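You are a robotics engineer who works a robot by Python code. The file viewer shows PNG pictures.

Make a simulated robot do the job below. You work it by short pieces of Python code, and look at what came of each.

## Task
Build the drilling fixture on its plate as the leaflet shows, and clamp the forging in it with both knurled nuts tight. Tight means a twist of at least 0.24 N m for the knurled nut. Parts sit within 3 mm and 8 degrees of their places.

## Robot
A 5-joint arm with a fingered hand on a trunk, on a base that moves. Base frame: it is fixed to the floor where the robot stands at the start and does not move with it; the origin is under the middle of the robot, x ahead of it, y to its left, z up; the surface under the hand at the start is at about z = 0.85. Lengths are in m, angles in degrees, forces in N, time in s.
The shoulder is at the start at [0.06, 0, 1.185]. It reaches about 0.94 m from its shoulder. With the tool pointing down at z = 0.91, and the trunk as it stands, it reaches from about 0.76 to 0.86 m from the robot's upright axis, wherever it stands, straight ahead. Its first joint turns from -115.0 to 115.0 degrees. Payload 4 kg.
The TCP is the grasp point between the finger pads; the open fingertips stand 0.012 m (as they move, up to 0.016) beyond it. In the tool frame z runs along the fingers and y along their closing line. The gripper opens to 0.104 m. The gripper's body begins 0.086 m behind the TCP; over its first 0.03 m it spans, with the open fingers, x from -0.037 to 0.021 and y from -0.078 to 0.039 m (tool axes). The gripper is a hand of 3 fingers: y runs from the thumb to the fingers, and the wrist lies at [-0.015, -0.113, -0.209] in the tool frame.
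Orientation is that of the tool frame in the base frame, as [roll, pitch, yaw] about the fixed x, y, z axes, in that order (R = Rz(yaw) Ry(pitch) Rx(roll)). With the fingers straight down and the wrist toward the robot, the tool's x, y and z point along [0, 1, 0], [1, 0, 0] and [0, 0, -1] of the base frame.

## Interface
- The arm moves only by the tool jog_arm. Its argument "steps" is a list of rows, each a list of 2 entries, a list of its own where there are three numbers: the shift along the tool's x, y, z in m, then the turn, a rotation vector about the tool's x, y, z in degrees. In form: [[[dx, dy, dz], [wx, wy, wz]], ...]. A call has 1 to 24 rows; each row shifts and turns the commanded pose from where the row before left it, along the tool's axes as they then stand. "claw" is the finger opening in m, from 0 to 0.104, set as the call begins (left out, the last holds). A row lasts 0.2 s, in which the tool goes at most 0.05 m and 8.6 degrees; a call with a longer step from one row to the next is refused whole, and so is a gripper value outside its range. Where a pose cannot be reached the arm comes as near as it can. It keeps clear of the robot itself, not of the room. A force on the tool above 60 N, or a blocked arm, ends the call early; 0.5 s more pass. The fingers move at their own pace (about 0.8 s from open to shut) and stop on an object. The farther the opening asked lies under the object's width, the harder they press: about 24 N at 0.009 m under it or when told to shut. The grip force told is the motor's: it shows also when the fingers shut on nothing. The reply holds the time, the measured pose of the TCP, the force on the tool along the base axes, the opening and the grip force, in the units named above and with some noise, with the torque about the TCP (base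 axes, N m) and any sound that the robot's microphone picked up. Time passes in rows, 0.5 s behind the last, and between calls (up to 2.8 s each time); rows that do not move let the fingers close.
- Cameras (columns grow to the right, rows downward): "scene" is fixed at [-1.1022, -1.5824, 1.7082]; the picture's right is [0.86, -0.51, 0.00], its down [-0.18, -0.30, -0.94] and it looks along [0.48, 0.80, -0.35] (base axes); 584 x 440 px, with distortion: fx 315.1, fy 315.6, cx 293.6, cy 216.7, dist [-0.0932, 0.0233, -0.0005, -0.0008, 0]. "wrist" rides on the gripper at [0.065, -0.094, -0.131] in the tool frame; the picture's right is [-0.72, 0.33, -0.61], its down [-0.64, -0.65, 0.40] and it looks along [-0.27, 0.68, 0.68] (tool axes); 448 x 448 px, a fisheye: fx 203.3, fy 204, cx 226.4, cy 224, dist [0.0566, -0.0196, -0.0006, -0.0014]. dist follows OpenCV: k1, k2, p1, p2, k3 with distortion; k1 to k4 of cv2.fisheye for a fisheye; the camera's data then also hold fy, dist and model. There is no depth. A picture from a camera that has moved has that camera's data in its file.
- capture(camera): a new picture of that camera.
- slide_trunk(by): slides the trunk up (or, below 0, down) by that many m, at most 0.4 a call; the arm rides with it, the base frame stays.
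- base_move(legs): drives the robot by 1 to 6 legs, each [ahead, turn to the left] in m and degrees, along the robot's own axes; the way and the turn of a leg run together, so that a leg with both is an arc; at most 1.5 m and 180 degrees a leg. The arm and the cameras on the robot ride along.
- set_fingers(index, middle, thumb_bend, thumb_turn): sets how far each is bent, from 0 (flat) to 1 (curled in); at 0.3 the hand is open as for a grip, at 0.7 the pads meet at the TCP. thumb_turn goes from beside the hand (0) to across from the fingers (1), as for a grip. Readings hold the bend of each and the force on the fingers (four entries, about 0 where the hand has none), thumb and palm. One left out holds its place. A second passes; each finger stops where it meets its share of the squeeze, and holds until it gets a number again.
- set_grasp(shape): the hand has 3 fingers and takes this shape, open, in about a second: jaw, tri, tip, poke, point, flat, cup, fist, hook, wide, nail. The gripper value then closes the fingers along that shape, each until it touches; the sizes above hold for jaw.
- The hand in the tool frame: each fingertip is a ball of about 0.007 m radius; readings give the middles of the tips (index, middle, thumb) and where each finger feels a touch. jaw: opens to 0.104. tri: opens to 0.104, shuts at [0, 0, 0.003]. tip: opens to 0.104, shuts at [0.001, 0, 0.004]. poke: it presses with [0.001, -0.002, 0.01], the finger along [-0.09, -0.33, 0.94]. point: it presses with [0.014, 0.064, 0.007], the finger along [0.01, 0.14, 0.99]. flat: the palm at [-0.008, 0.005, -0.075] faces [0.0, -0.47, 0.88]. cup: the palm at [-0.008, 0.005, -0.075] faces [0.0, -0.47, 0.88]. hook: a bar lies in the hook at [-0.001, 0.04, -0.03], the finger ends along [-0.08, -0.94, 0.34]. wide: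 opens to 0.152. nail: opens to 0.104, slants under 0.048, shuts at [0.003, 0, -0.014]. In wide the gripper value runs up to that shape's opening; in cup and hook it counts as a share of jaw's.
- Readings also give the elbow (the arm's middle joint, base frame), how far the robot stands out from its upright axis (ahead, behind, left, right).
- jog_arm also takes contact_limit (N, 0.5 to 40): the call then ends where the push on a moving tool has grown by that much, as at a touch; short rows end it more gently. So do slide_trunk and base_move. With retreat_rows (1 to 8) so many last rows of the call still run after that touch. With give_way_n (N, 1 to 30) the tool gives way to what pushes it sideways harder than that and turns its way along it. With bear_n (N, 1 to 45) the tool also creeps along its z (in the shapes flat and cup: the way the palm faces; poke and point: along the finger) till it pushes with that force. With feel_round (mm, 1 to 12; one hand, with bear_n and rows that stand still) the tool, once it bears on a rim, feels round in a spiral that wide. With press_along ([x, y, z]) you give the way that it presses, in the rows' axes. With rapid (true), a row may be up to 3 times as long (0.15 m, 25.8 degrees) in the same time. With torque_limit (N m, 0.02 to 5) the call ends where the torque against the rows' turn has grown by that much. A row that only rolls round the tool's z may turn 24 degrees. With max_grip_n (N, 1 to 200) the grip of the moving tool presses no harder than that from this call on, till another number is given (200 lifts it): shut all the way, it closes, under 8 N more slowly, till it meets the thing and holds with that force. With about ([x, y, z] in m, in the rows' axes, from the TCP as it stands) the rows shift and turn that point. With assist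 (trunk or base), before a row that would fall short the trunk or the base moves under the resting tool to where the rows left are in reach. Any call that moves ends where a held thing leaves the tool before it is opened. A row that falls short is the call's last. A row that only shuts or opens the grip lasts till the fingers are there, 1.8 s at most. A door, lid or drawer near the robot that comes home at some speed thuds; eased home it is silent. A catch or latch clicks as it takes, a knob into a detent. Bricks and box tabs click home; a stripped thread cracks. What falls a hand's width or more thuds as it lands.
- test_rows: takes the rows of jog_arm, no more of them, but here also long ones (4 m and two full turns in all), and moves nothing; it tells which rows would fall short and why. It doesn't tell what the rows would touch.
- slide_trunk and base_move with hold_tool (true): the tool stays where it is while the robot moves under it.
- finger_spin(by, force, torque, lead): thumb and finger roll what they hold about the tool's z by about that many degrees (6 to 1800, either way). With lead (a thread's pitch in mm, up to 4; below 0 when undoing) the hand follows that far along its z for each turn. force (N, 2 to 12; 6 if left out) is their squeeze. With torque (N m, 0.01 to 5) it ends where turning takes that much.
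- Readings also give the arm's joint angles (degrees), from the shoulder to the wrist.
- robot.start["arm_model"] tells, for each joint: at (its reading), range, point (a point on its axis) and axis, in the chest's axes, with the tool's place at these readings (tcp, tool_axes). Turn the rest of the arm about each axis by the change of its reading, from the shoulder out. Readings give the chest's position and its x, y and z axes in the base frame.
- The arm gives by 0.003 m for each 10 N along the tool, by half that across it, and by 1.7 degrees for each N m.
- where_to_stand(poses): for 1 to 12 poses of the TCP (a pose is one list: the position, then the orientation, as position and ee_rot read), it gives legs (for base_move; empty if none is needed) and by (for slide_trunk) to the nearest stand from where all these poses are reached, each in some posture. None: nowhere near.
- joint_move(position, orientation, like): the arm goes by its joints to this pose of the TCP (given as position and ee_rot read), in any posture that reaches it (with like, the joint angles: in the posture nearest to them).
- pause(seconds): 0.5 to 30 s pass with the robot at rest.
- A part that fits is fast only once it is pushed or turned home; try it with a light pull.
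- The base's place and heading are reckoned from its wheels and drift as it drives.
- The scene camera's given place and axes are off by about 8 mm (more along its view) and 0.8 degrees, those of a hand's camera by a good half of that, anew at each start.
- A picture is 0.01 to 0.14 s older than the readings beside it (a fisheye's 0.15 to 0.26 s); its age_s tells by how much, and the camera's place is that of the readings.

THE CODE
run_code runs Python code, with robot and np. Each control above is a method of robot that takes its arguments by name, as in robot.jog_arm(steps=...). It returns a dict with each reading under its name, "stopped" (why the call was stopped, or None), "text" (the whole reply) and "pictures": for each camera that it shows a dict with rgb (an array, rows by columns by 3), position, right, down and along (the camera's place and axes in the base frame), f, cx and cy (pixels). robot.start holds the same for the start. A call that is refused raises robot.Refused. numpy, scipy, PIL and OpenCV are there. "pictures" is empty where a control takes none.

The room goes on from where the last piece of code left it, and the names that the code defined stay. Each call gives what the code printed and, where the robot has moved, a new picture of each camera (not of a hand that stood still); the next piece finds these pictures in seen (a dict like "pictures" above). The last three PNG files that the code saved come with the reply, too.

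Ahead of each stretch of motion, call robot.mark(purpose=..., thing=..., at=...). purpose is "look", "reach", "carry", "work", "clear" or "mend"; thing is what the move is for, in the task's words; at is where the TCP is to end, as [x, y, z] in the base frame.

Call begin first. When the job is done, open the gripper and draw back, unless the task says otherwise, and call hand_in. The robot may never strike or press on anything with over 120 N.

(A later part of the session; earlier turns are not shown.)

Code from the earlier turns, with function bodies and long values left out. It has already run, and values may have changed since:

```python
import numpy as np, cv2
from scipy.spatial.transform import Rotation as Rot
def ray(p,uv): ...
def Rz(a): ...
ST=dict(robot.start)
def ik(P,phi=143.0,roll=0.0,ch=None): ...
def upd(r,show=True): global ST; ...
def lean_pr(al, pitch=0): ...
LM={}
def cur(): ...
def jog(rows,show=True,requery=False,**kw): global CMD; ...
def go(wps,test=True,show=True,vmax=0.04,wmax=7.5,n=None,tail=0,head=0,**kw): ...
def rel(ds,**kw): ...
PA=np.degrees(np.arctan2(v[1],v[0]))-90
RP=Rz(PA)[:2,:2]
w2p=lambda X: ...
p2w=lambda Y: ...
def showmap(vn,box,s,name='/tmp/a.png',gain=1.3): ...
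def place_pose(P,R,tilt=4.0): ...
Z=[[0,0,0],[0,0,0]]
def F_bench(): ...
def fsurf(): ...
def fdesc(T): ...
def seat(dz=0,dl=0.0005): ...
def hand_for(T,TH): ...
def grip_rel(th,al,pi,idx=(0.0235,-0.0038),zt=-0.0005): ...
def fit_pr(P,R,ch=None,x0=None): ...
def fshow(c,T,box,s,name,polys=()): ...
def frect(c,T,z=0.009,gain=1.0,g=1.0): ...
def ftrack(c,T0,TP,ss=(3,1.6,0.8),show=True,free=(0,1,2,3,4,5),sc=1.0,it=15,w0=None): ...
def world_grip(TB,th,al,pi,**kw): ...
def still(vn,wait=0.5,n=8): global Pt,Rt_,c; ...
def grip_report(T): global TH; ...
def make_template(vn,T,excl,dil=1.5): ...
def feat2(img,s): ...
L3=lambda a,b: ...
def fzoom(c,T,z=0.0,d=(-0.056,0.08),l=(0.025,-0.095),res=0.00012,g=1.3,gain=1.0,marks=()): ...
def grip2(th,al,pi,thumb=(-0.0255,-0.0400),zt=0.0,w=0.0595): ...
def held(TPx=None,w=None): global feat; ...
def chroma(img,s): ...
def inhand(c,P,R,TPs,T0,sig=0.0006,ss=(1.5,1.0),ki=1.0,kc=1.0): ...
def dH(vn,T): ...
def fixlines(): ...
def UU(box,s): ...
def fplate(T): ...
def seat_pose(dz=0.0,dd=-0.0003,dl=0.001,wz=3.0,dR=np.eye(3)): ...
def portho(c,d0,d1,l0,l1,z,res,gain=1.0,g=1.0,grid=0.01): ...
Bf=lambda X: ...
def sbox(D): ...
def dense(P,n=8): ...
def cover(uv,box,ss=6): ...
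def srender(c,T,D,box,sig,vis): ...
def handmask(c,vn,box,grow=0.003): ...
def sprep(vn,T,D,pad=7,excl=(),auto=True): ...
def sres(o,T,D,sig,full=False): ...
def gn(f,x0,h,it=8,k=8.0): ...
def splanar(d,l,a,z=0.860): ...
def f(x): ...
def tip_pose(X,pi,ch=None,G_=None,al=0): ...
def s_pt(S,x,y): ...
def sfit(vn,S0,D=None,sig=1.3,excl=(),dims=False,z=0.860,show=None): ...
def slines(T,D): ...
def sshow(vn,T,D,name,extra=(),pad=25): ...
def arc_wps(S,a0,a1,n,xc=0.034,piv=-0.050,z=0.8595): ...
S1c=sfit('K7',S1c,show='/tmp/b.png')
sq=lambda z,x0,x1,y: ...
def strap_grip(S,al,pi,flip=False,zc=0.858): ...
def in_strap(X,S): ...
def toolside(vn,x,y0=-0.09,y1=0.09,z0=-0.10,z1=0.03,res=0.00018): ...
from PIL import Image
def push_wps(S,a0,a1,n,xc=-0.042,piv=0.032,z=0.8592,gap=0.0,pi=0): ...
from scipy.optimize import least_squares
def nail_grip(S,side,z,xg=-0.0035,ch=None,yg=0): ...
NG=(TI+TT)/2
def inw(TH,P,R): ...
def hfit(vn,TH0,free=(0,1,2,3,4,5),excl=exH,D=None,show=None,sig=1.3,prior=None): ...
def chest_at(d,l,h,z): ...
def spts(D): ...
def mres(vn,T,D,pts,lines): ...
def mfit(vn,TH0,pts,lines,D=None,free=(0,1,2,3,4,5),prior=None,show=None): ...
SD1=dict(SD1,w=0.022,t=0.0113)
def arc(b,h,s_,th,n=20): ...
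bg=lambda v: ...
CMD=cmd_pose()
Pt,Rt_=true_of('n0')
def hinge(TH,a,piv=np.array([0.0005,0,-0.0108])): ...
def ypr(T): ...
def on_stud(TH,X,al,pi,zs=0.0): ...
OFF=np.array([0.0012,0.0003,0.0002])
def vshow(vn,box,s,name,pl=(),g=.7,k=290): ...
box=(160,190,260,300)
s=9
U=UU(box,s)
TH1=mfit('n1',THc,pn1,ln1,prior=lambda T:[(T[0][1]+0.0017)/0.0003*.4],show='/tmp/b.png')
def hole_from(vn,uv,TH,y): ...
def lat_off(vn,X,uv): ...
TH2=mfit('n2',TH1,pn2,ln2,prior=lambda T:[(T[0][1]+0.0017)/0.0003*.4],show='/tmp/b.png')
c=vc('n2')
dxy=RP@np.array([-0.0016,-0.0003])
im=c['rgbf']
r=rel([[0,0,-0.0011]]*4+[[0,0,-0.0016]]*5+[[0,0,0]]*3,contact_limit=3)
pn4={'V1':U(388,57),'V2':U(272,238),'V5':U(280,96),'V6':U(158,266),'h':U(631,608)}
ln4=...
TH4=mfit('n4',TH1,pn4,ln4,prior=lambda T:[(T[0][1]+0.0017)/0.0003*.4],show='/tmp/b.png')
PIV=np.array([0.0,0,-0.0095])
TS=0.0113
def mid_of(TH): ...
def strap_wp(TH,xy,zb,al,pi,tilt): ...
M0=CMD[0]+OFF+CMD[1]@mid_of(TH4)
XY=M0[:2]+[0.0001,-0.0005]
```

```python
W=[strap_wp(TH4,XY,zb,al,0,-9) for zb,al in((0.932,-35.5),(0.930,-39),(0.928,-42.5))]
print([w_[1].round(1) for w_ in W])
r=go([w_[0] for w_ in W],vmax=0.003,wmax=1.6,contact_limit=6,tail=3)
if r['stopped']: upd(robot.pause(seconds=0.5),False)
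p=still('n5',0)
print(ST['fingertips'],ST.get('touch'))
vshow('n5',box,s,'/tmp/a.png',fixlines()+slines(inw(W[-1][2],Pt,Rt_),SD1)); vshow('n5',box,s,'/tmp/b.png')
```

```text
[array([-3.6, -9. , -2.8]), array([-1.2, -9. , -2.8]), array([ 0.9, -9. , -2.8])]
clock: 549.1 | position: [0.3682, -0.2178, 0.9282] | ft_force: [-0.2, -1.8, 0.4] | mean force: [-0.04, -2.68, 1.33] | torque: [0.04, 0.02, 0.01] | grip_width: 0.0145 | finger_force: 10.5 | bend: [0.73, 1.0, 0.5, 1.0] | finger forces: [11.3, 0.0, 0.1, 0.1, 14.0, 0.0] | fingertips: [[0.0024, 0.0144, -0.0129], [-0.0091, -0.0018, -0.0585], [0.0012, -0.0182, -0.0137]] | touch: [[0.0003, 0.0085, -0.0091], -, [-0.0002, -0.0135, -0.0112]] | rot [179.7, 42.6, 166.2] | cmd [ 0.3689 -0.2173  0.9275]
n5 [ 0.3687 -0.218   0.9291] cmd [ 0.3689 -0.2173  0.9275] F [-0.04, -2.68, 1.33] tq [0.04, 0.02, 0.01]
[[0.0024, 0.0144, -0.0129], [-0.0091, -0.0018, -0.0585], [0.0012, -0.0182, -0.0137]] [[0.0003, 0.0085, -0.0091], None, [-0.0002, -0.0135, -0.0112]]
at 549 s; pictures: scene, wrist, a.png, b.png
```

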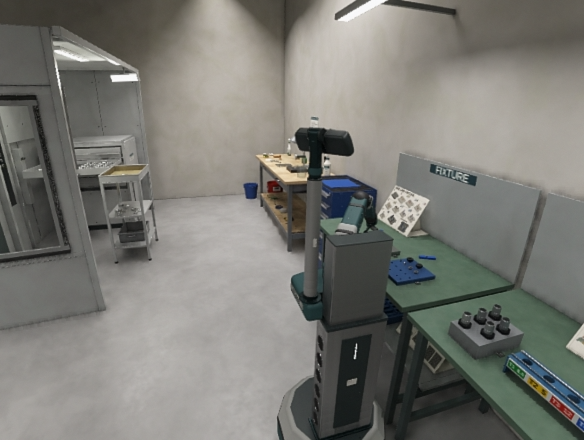

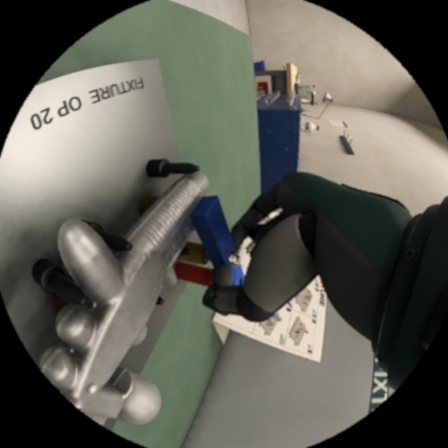

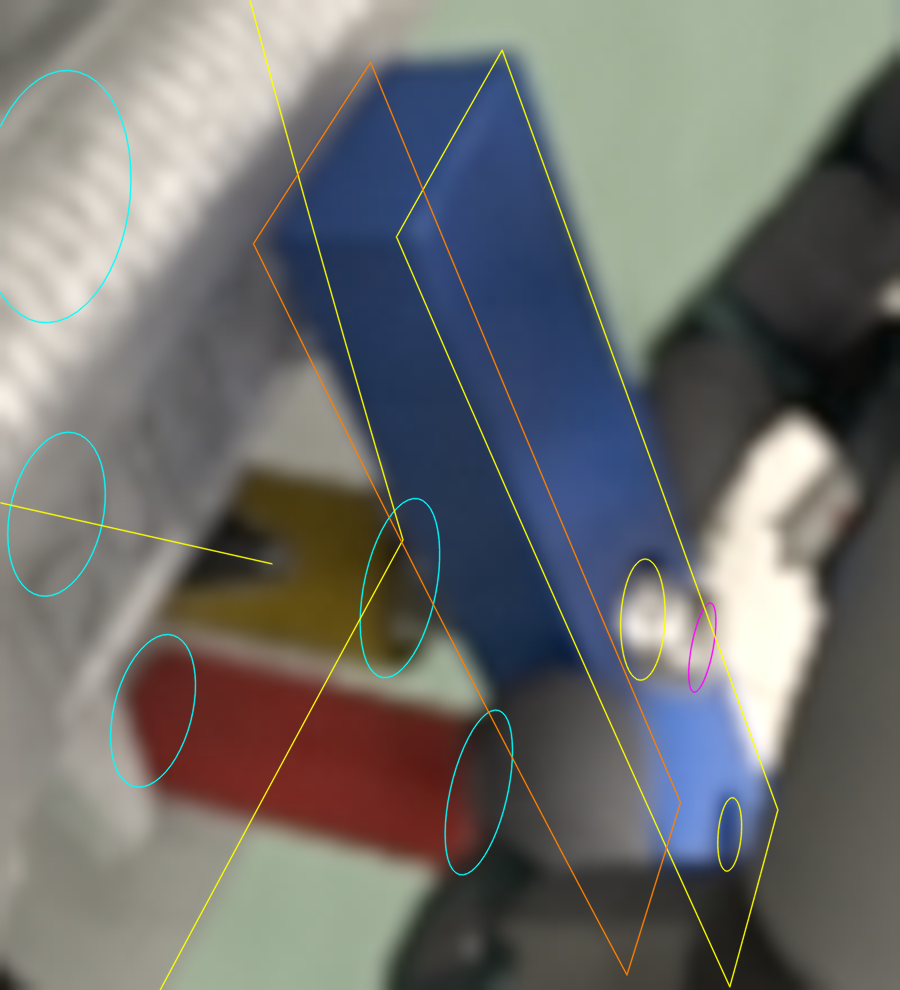

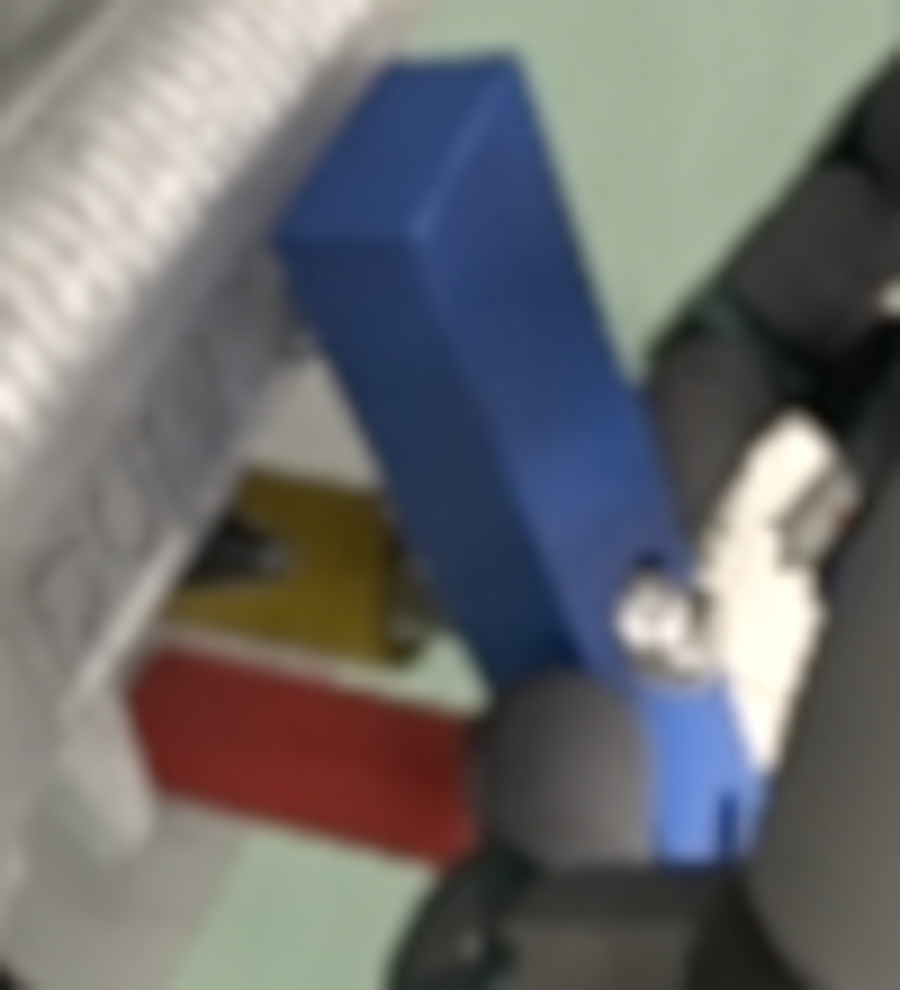

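```python
vshow('n5',(0,40,224,448),2.5,'/tmp/a.png',fixlines(),g=.8,k=260)
pn5={'V1':U(516,48),'V2':U(414,238),'V5':U(386,62),'V6':U(274,240),'h':U(652,613),'hh':U(728,826)}
ln5=[(('V1','V0'),U(756,770)),(('V1','V0'),U(634,385)),(('V6','V7'),U(485,690)),(('V6','V7'),U(375,470)),(('V2','V3'),U(575,648))]
TH5=mfit('n5',W[-1][2],pn5,ln5,prior=lambda T:[(T[0][1]+0.0020)/0.0003*.4],show='/tmp/b.png')
T=inw(TH5,Pt,Rt_); hh=T[0]+T[1]@[SD1['hh'],0,-TS]; print('heel hole mouth',w2p(hh[:2]),hh[2],'toe',T[0]+T[1]@[-0.052,0,-TS])
```

```text
n5 dx [-0.6 -0.4  0.7 -0.   1.5  0.7] sd [0.3 0.3 0.2 0.6 0.3 0.3] res [ 0.4 -0.1  0.2  0.1 -0.2 -0.7 -0.6  0.3 -0.5  0.6 -0.2  0.5  0.5 -0.2 -0.4 -0.   0.8  0.6] 
  yaw,pitch,roll [ 1.6 -7.6 -2.9] hole [0.0377 0.068 ] 0.9411 in tool [-0.0013 -0.0016 -0.0152]
heel hole mouth [0.0728 0.0684] 0.9344293425591248 toe [ 0.3102 -0.2071  0.923 ]
at 549 s; pictures: a.png, b.png
```

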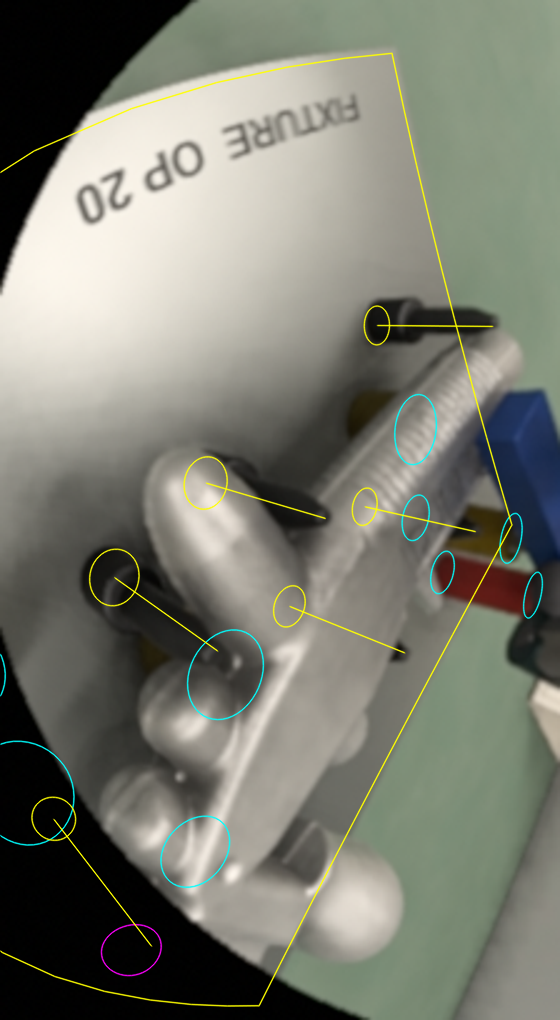

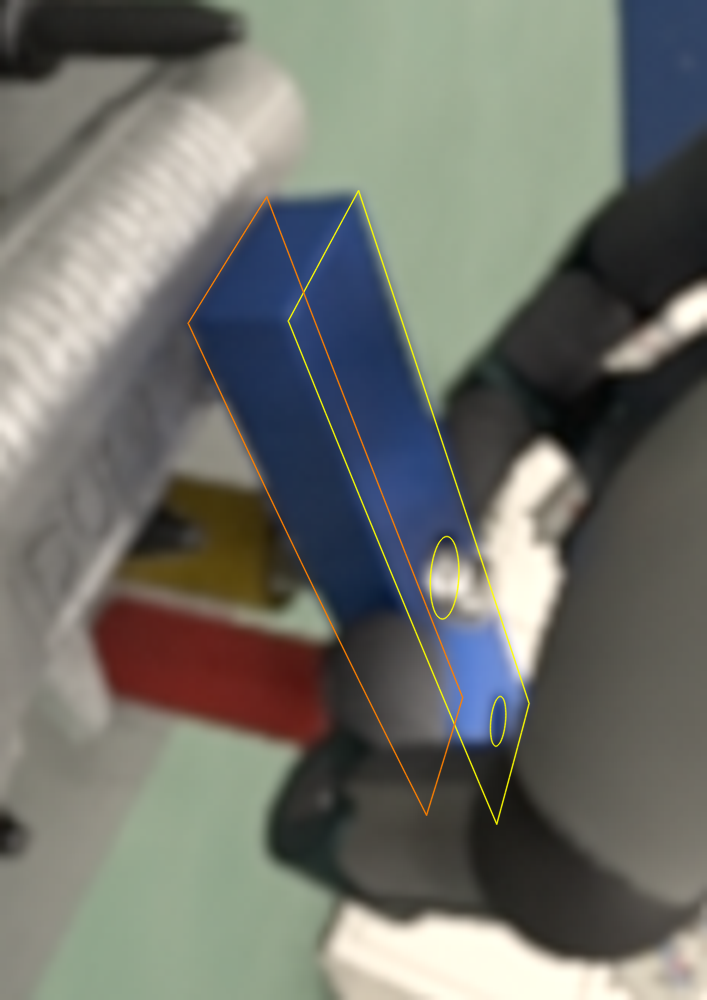

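```python
im=c['rgbf']
for x in(186,192,198,204,209):
    y=(im[255:295,x,0]-im[255:295,x,1]); m=y.max(); k=np.where(y>m/2)[0]; a_=k[0]-(y[k[0]]-m/2)/(y[k[0]]-y[k[0]-1]); b_=k[-1]+(y[k[-1]]-m/2)/(y[k[-1]]-y[k[-1]+1]); v=255+(a_+b_)/2
    o=lat_off('n5',LM['HLp'],(x,v)); print(x,round(v,2),round(b_-a_,1),(RP.T@o[:2]*1e3).round(2))
print(np.arange(236,246)); print((im[274:289,236:246,2]).round(0).astype(int))
hp_=LM['HLp']+lat_off('n5',LM['HLp'],(204,255+(a_+b_)/2-1.3))
d=ray(c,U(728,826))[0]; d[2]=0; d/=np.linalg.norm(d); n=np.cross([0,0,1.],d); print(RP.T@d[:2])
for x in(204,209):
    y=(im[255:295,x,0]-im[255:295,x,1]); m=y.max(); k=np.where(y>m/2)[0]; a_=k[0]-(y[k[0]]-m/2)/(y[k[0]]-y[k[0]-1]); b_=k[-1]+(y[k[-1]]-m/2)/(y[k[-1]]-y[k[-1]+1]); v=255+(a_+b_)/2
    hp_=LM['HLp']+lat_off('n5',LM['HLp'],(x,v))
    for tl in(-7.6,-4,0):
        T=inw(TH5,Pt,Rt_); m_=T[0]+T[1]@[0,0,-TS/2]; e=ypr(T); R_=Rz(PA)@Rot.from_euler('ZYX',[e[0],tl,e[2] if tl else 0],degrees=True).as_matrix(); hh=m_+R_@[SD1['hh'],0,-TS/2]
        print(x,tl,'peg-heelhole left',round((hp_-hh)@n*1e3,2),'along',round((hp_-hh)@d*1e3,2),hh[2].round(4))
```

```text
186 271.44 17.4 [ 0.23 -0.4 ]
192 272.83 17.0 [ 0.16 -0.28]
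198 274.58 16.5 [ 0.28 -0.48]
204 276.39 16.3 [ 0.44 -0.75]
209 277.53 15.9 [ 0.4  -0.69]
[236 237 238 239 240 241 242 243 244 245]
[[168 170 171 171 170 165 166 179 176 139]
 [168 171 171 171 170 168 166 167 149 104]
 [169 171 171 169 166 164 164 155 124  76]
 [170 171 170 162 152 151 157 149 114  67]
 [170 172 168 150 126 125 143 141 108  64]
 [170 172 165 140 104 104 128 124  91  54]
 [170 171 162 132  92  94 117 106  72  44]
 [169 170 158 126  86  87 108  94  60  39]
 [169 168 154 120  80  81  98  83  53  35]
 [165 164 147 112  76  75  85  71  46  34]
 [146 144 128  97  66  63  67  54  40  32]
 [ 96  95  84  64  46  42  43  38  34  31]
 [ 45  44  40  32  26  24  26  28  30  31]
 [ 24  23  22  20  17  15  17  24  29  32]
 [ 18  19  18  15  12  10  12  21  28  32]]
[0.8562 0.5167]
204 -7.6 peg-heelhole left -1.39 along 2.77 0.9344
204 -4 peg-heelhole left -1.45 along 2.89 0.9323
204 0 peg-heelhole left -1.86 along 3.02 0.9299
209 -7.6 peg-heelhole left -1.32 along 2.77 0.9344
209 -4 peg-heelhole left -1.39 along 2.89 0.9323
209 0 peg-heelhole left -1.79 along 3.02 0.9299
at 549 s; pictures: none, as the robot has not moved
```

```python
M0=CMD[0]+OFF+CMD[1]@mid_of(TH5); zb0=M0[2]-TS/2; print(M0,zb0)
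XY=M0[:2]+RP@[0.0002,-0.0011]
W=[strap_wp(TH5,XY,zb,al,0,tl) for zb,al,tl in((zb0-0.002,-40.2,-7.5),(0.9245,-40.2,-6.5),(0.921,-40.2,-3),(0.9175,-40.2,0))]
print([(w_[0][:3].round(4),w_[1].round(1)) for w_ in W])
r=go([w_[0] for w_ in W[:1]],vmax=0.002,wmax=1.2,contact_limit=6)
r=go([w_[0] for w_ in W[1:]],vmax=0.0012,wmax=1.2,contact_limit=4.5,tail=3)
if r['stopped']: upd(robot.pause(seconds=0.5),False)
p=still('n6',0)
print(ST['fingertips'],ST.get('touch'))
vshow('n6',box,s,'/tmp/a.png',fixlines()+slines(inw(W[-1][2],Pt,Rt_),SD1)); vshow('n6',box,s,'/tmp/b.png')
```

```text
[ 0.3613 -0.2168  0.9342] 0.9285842457574544
[(array([ 0.3697, -0.2183,  0.9255]), array([ 0.1, -7.5, -2.9])), (array([ 0.3697, -0.2183,  0.9234]), array([ 0.1, -6.5, -2.9])), (array([ 0.3698, -0.2183,  0.9197]), array([ 0.1, -3. , -2.9])), (array([ 0.3698, -0.2183,  0.9161]), array([ 0.1,  0. , -2.8]))]
clock: 550.0 | position: [0.3678, -0.2189, 0.9254] | ft_force: [-0.9, -1.0, -0.6] | torque: [0.04, 0.0, 0.03] | grip_width: 0.0146 | finger_force: 10.7 | bend: [0.73, 1.0, 0.5, 1.0] | finger forces: [11.9, 0.1, 0.0, 0.1, 13.5, 0.1] | fingertips: [[0.0024, 0.0144, -0.0129], [-0.0091, -0.0018, -0.0585], [0.0012, -0.0182, -0.0137]] | touch: [[-0.0003, 0.0089, -0.0089], -, [0.0003, -0.0126, -0.0114]] | rot [179.8, 40.3, 164.9] | cmd [ 0.3685 -0.2186  0.9253]
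clock: 552.1 | position: [0.3677, -0.2183, 0.9197] | ft_force: [0.6, -1.3, 1.5] | torque: [0.04, 0.04, 0.0] | grip_width: 0.0146 | finger_force: 10.5 | bend: [0.73, 1.0, 0.5, 1.0] | finger forces: [12.4, 0.1, 0.0, 0.0, 13.4, 0.0] | fingertips: [[0.0024, 0.0144, -0.0129], [-0.0091, -0.0018, -0.0585], [0.0012, -0.0182, -0.0137]] | touch: [[-0.0003, 0.0096, -0.0092], -, [0.0, -0.0127, -0.0106]] | stopped in row 8: the force on the tool changed by as much as was asked; the commanded pose now lies on the row's line, as far along as the tool got | rot [179.8, 40.3, 164.8] | cmd [ 0.3686 -0.2186  0.9195]
n6 [ 0.3683 -0.2179  0.9198] cmd [ 0.3686 -0.2186  0.9195] F [-0.19, -1.26, 0.83] tq [0.01, 0.01, 0.0]
[[0.0024, 0.0144, -0.0129], [-0.0091, -0.0018, -0.0585], [0.0012, -0.0182, -0.0137]] [[0.0003, 0.0092, -0.009], None, [0.0, -0.0133, -0.0112]]
at 553 s; pictures: scene, wrist, a.png, b.png
```

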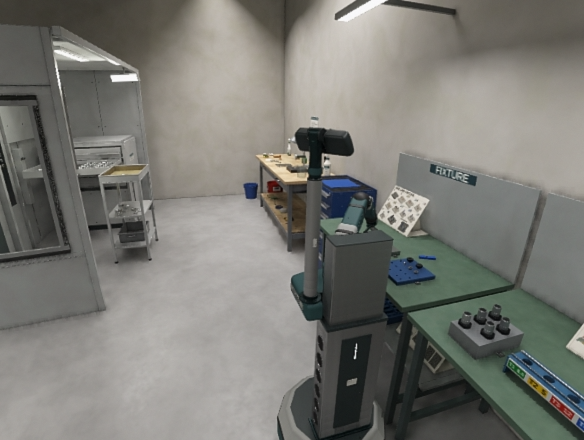

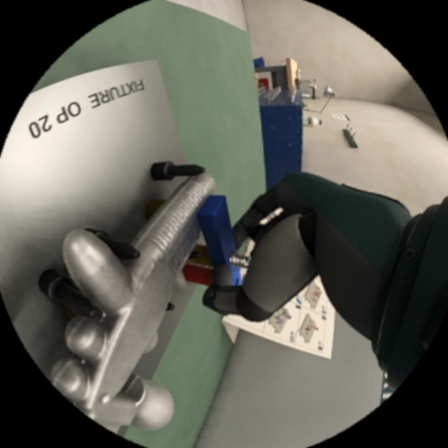

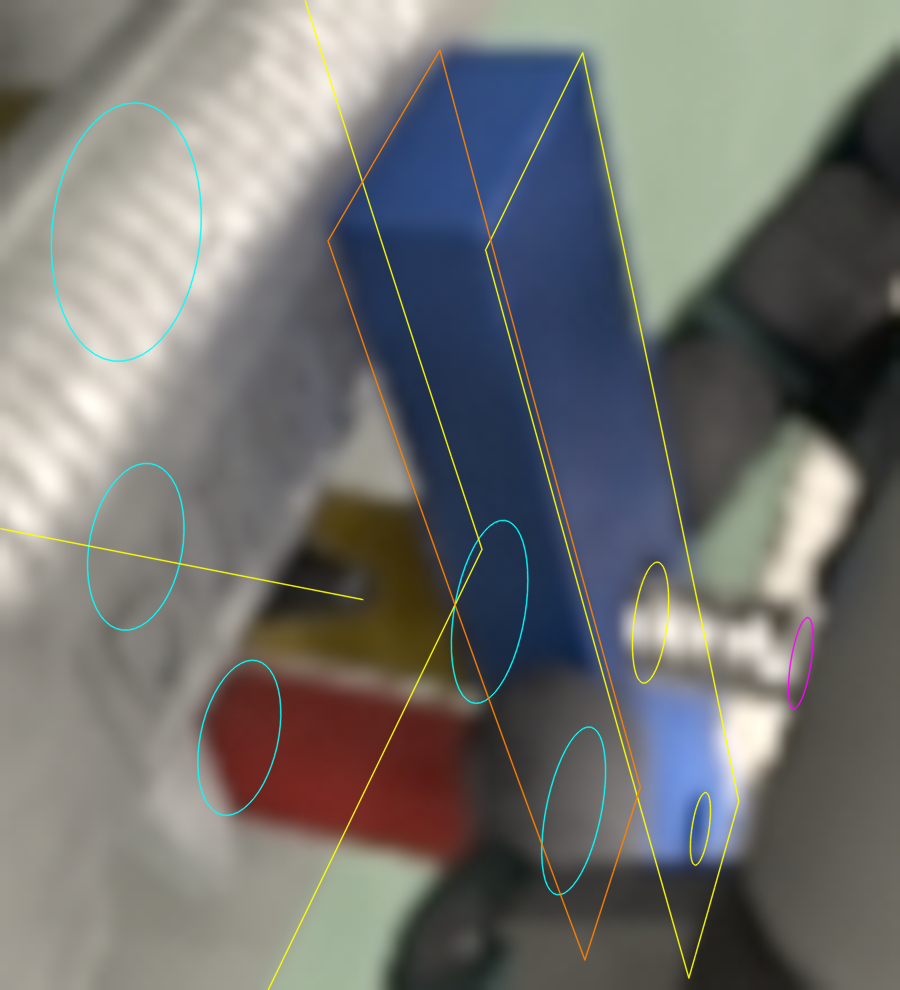

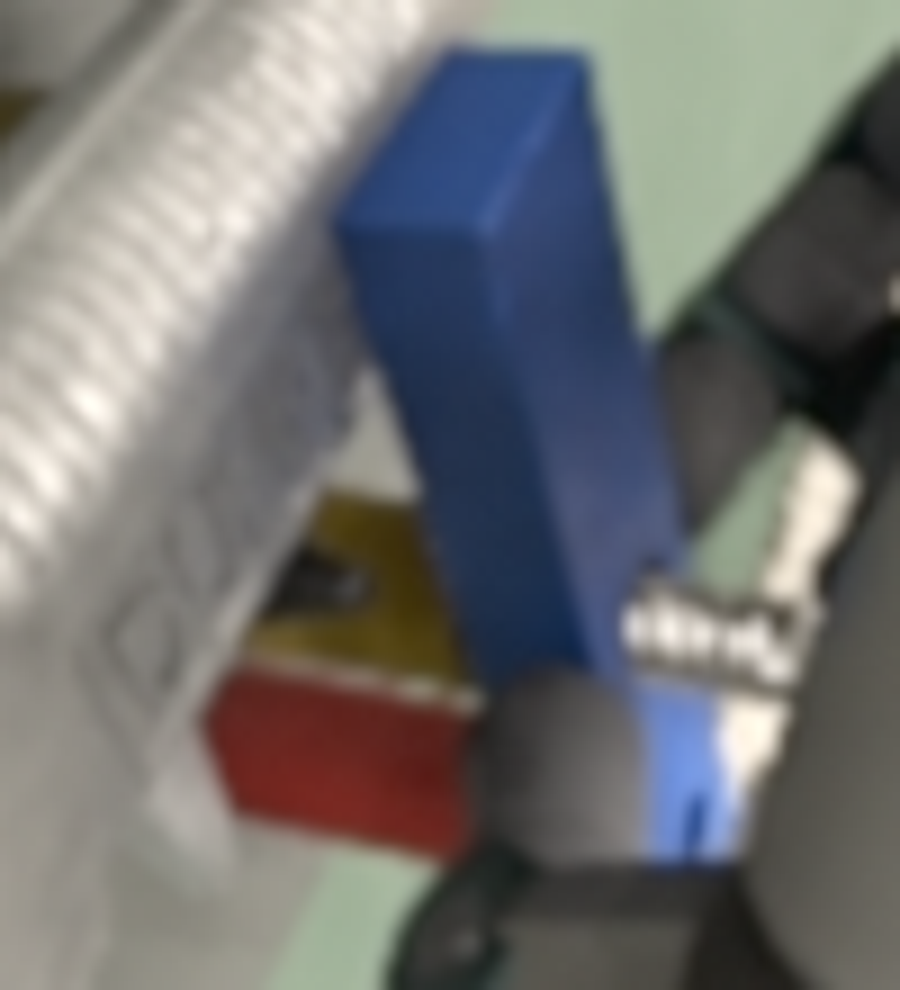

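```python
pn6={'V1':U(587,49),'V2':U(484,234),'V5':U(448,50),'V6':U(334,226),'h':U(652,614),'hh':U(695,828)}
ln6=[(('V1','V0'),U(722,770)),(('V1','V0'),U(648,340)),(('V6','V7'),U(476,675)),(('V6','V7'),U(412,470)),(('V2','V3'),U(582,648))]
TH6=mfit('n6',W[-1][2],pn6,ln6,prior=lambda T:[(T[0][1]+0.0020)/0.0003*.4],show='/tmp/b.png')
T=inw(TH6,Pt,Rt_)
for nm,x in(('heel',SD1['hh']),('mid',0),('toe',-0.046)): X=T[0]+T[1]@[x,0,-TS]; print(nm,w2p(X[:2]),X[2].round(4))
vshow('n6',(0,40,300,448),2.4,'/tmp/a.png',fixlines(),g=.8,k=260)
```

```text
n6 dx [-0.   0.  -0.4  1.2  0.4 -0.9] sd [0.4 0.3 0.2 0.6 0.2 0.3] res [ 0.3 -0.2  0.2  0.4 -0.  -0.9 -0.4  0.  -0.6  0.8 -0.3  0.4  0.4 -0.3  0.  -0.4  0.9  0.6] 
  yaw,pitch,roll [-0.9  0.3 -1.5] hole [0.0382 0.0683] 0.932 in tool [-0.0015 -0.0016 -0.0148]
heel [0.072  0.0675] 0.9206
mid [0.0381 0.068 ] 0.9208
toe [-0.0079  0.0686] 0.921
at 553 s; pictures: b.png, a.png
```

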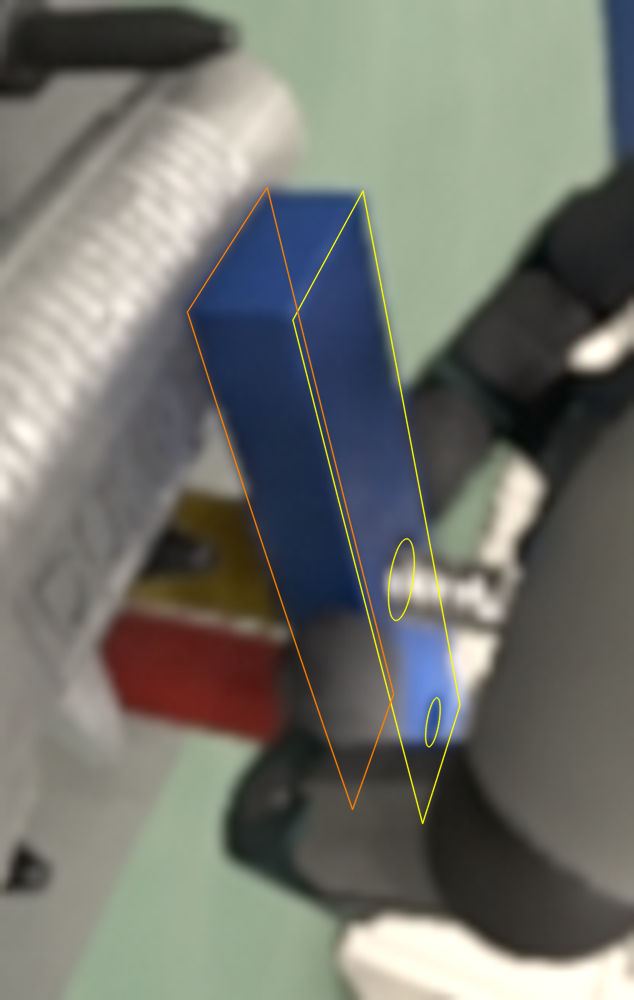

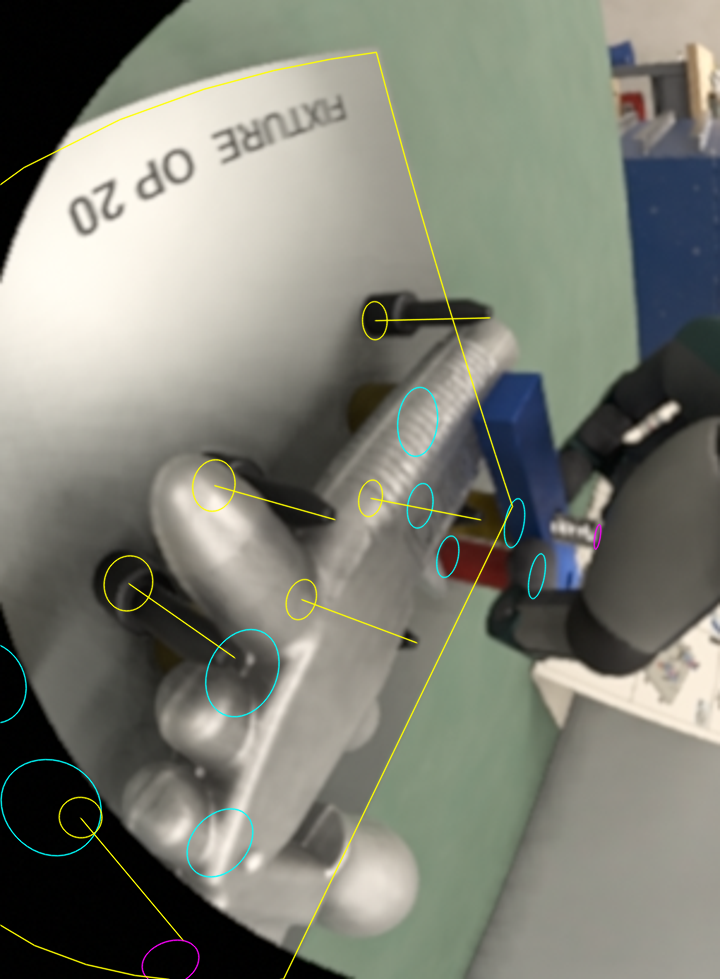

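```python
robot.mark(purpose='clear',thing='strap',at=[float(x) for x in CMD[0]+[0,0,0.045]])
r=jog([Z]*3,claw=0.034)
print(ST['fingertips'],ST['finger forces'])
P0=CMD[0]+OFF
r=go([np.r_[P0+[0,0,0.02],cur()[2:]],np.r_[P0+np.r_[RP@[0.012,-0.012],0.047],lean_pr(-34,1.5)]],vmax=0.012,wmax=3,contact_limit=6,tail=2)
p=still('n7',0)
vshow('n7',(110,170,260,320),6,'/tmp/a.png',g=.7,k=280)
```

```text
clock: 554.3 | position: [0.3667, -0.2171, 0.9224] | ft_force: [-2.1, 1.5, 4.2] | mean force: [-0.58, -0.17, 1.5] | torque: [-0.02, -0.06, 0.02] | grip_width: 0.0339 | finger_force: 0.3 | bend: [0.68, 0.93, 0.49, 1.0] | finger forces: [0.0, 5.1, 0.1, 0.1, 0.1, 0.0] | fingertips: [[0.0024, 0.0233, -0.0131], [-0.0088, -0.0038, -0.0476], [0.0015, -0.0249, -0.0149]] | touch: [-, [-0.0071, 0.0009, -0.0253], -] | rot [179.8, 40.4, 165.0] | cmd [ 0.3686 -0.2186  0.9195]
[[0.0024, 0.0233, -0.0131], [-0.0088, -0.0038, -0.0476], [0.0015, -0.0249, -0.0149]] [0.0, 5.1, 0.1, 0.1, 0.1, 0.0]
clock: 557.1 | position: [0.3766, -0.2333, 0.9678] | ft_force: [0.7, 0.2, -0.4] | mean force: [0.44, 0.03, -0.41] | torque: [0.02, -0.01, 0.0] | grip_width: 0.0338 | finger_force: 0.1 | bend: [0.68, 0.93, 0.49, 1.0] | finger forces: [0.0, 0.0, 0.0, 0.0, 0.1, 0.0] | fingertips: [[0.0024, 0.0233, -0.0131], [-0.0092, -0.0037, -0.0471], [0.0014, -0.0256, -0.015]] | rot [-178.2, 34.2, 161.5] | cmd [ 0.3773 -0.2331  0.9665]
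n7 [ 0.3779 -0.234   0.9678] cmd [ 0.3773 -0.2331  0.9665] F [0.44, 0.03, -0.41] tq [0.02, -0.01, 0.0]
at 557 s; pictures: scene, wrist, a.png
```

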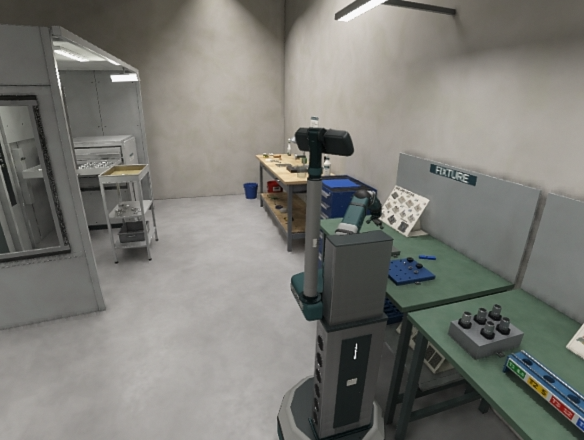

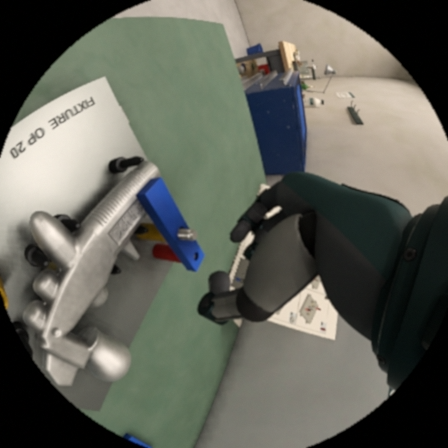

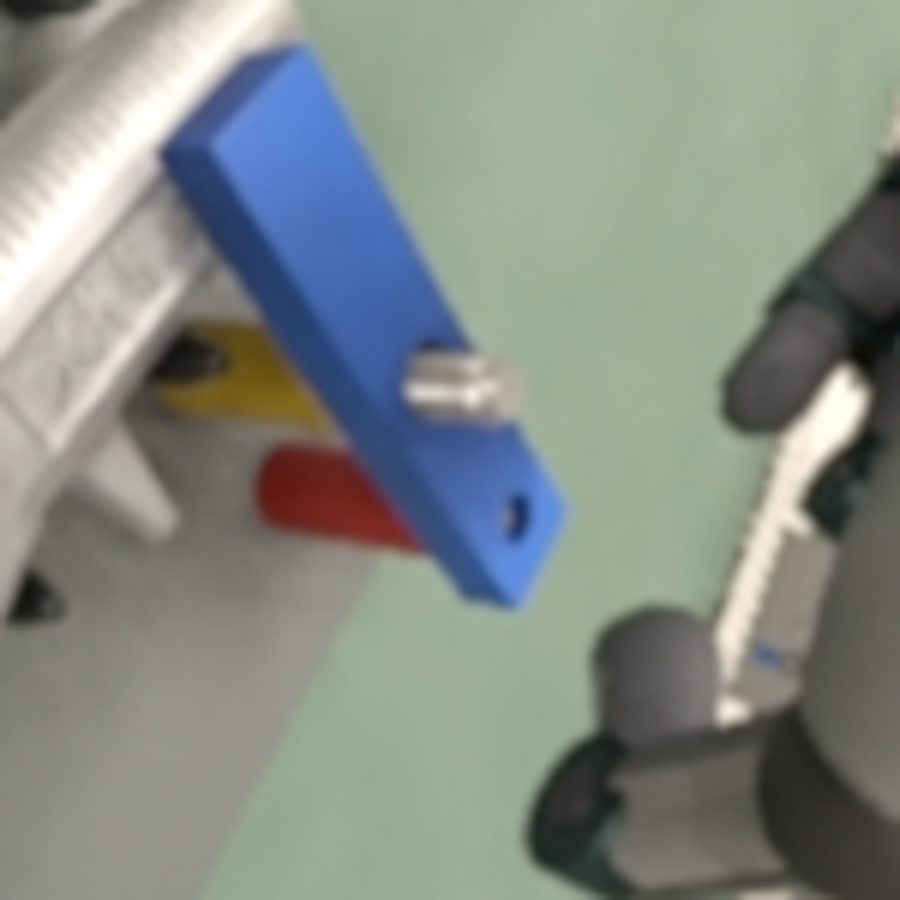

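```python
U7=UU((110,170,260,320),6)
pn7={'V1':U7(305,40),'V2':U7(210,152),'V5':U7(250,52),'V6':U7(160,153),'V0':U7(571,513),'V3':U7(519,610),'V7':U7(464,600),'hh':U7(517,517)}
T0=splanar(0.0413,0.0694,0,0.931); THw=(Rt_.T@(T0[0]-Pt),Rt_.T@T0[1])
THL=mfit('n7',THw,pn7,[],show='/tmp/b.png')
S1=tuple(S1c)
P,R,pr,q_,ok=tip_pose(np.r_[p2w(s_pt(S1,-0.0013,0)),0.858+0.040],1.5,G_=NG,al=-34); print(P,q_.round(1),ok)
robot.mark(purpose='reach',thing='strap',at=[float(x) for x in P-[0,0,0.04]])
P0=CMD[0]+OFF; m1=P0*0.6+P*0.4; m1[2]=0.965; m2=P0*0.12+P*0.88; m2[2]=0.925
r=go([np.r_[m1,pr],np.r_[m2,pr],np.r_[P,pr]],vmax=0.04,tail=3)
p=still('o0',0)
showmap('o0',(0,0,448,448),2,'/tmp/a.png',gain=1.1)
s_=robot.capture(camera='scene'); sc=s_['pictures']['scene']
Image.fromarray(sc['rgb']).crop((360,200,480,300)).resize((960,800),Image.BICUBIC).save('/tmp/c.png')
```

```text
n7 dx [-0.6 -1.   0.2  0.6 -0.5 -1.5] sd [0.6 0.6 0.8 0.9 0.5 0.4] res [ 0.6  0.8  0.2 -0.6  0.1  0.1 -1.  -0.  -0.2 -0.6 -0.1  0.2  0.2  0.1  0.2  0.1] 
  yaw,pitch,roll [-1.5 -0.5  0.6] hole [0.0407 0.0684] 0.9312 in tool [0.0372 0.0112 0.0186]
[ 0.5018 -0.5427  0.8871] [ 67.9  63.6   0.   57.4   0.   11.6 -49.5] True
clock: 560.6 | position: [0.5019, -0.5439, 0.8891] | ft_force: [-0.2, 0.0, -0.2] | mean force: [0.01, -0.01, -0.02] | torque: [-0.05, 0.02, -0.02] | grip_width: 0.0338 | finger_force: 0.0 | bend: [0.68, 0.93, 0.49, 1.0] | finger forces: [0.0, 0.0, 0.0, 0.1, 0.0, 0.0] | fingertips: [[0.0024, 0.0233, -0.0131], [-0.0092, -0.0037, -0.0471], [0.0014, -0.0256, -0.015]] | rot [-178.1, 34.1, 137.1] | cmd [ 0.5006 -0.543   0.8869]
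o0 [ 0.5013 -0.5429  0.8889] cmd [ 0.5006 -0.543   0.8869] F [0.01, -0.01, -0.02] tq [-0.05, 0.02, -0.02]
at 561 s; pictures: scene, wrist, b.png, a.png, c.png
```

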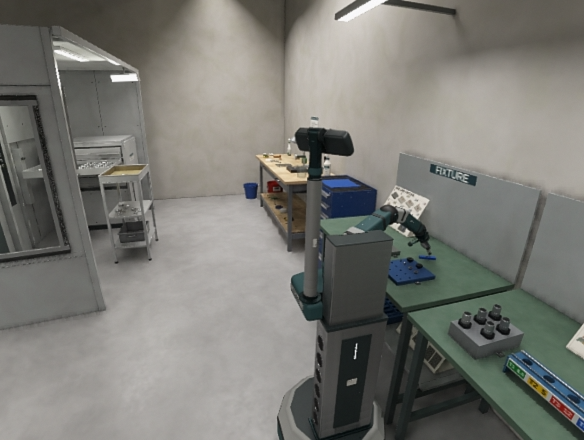

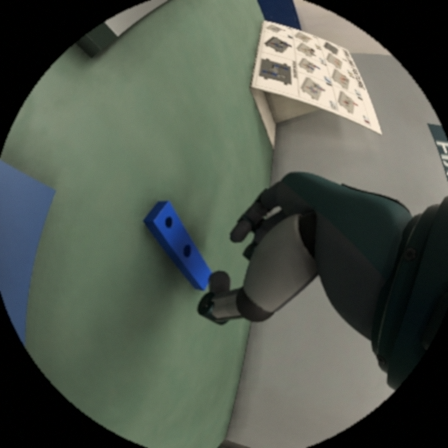

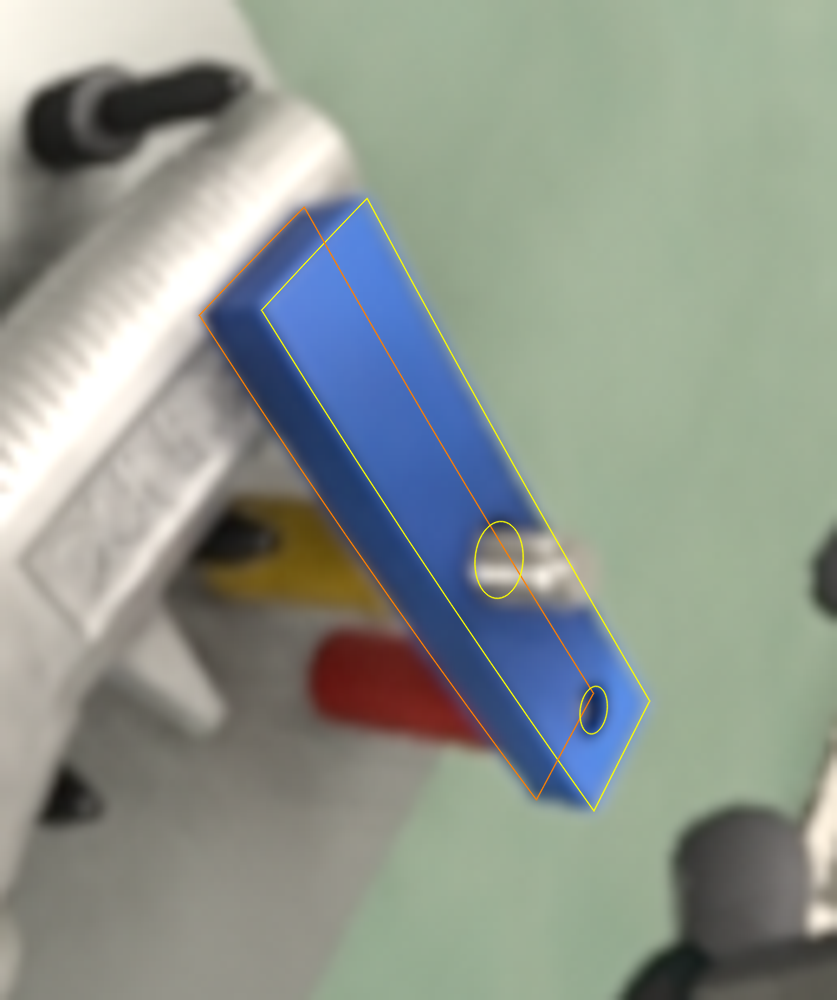

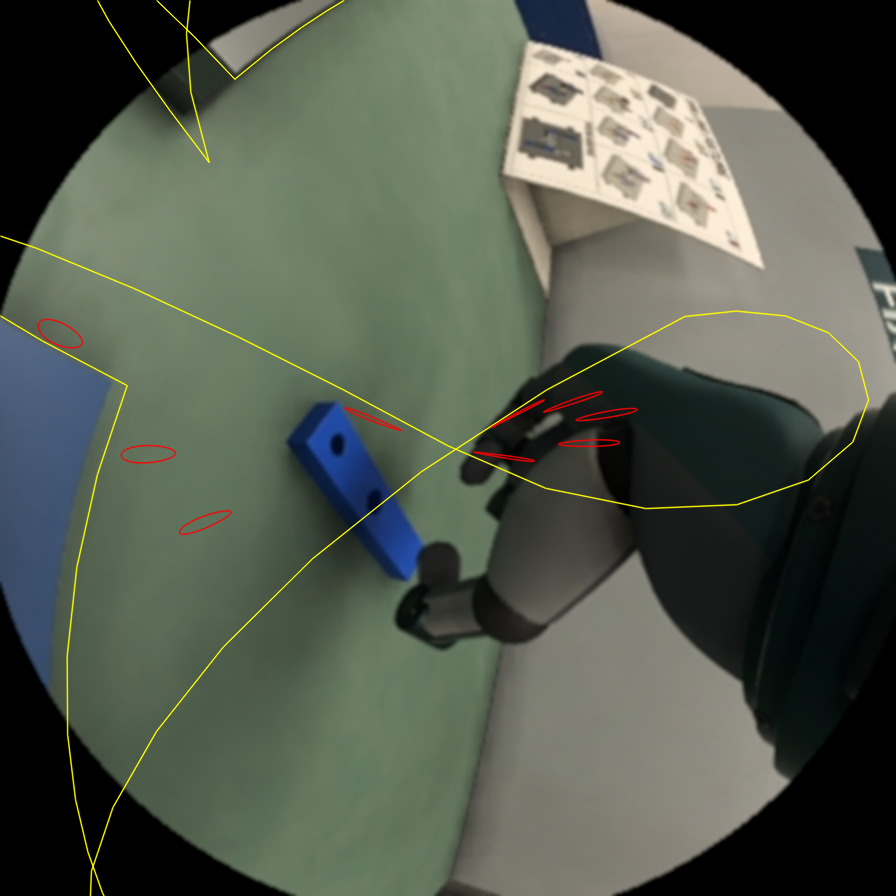

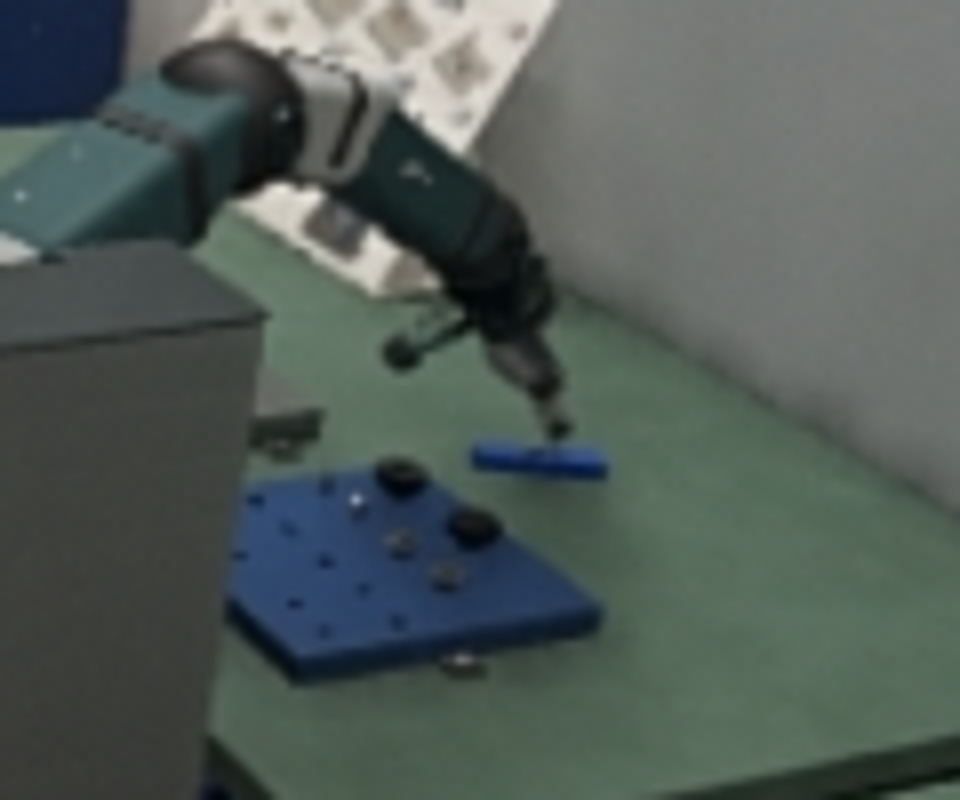

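```python
bx=(135,192,225,300); s8=9
vshow('o0',bx,s8,'/tmp/a.png',g=.65,k=310)
exO=[[(208,268),(222,262),(232,272),(232,300),(198,300),(208,290)]]
S1n=sfit('o0',S1,excl=exO,z=0.8613,show='/tmp/b.png')
```

```text
strap [ 243.3 -208.9  154.1] rms 13.5
at 561 s; pictures: a.png, b.png
```

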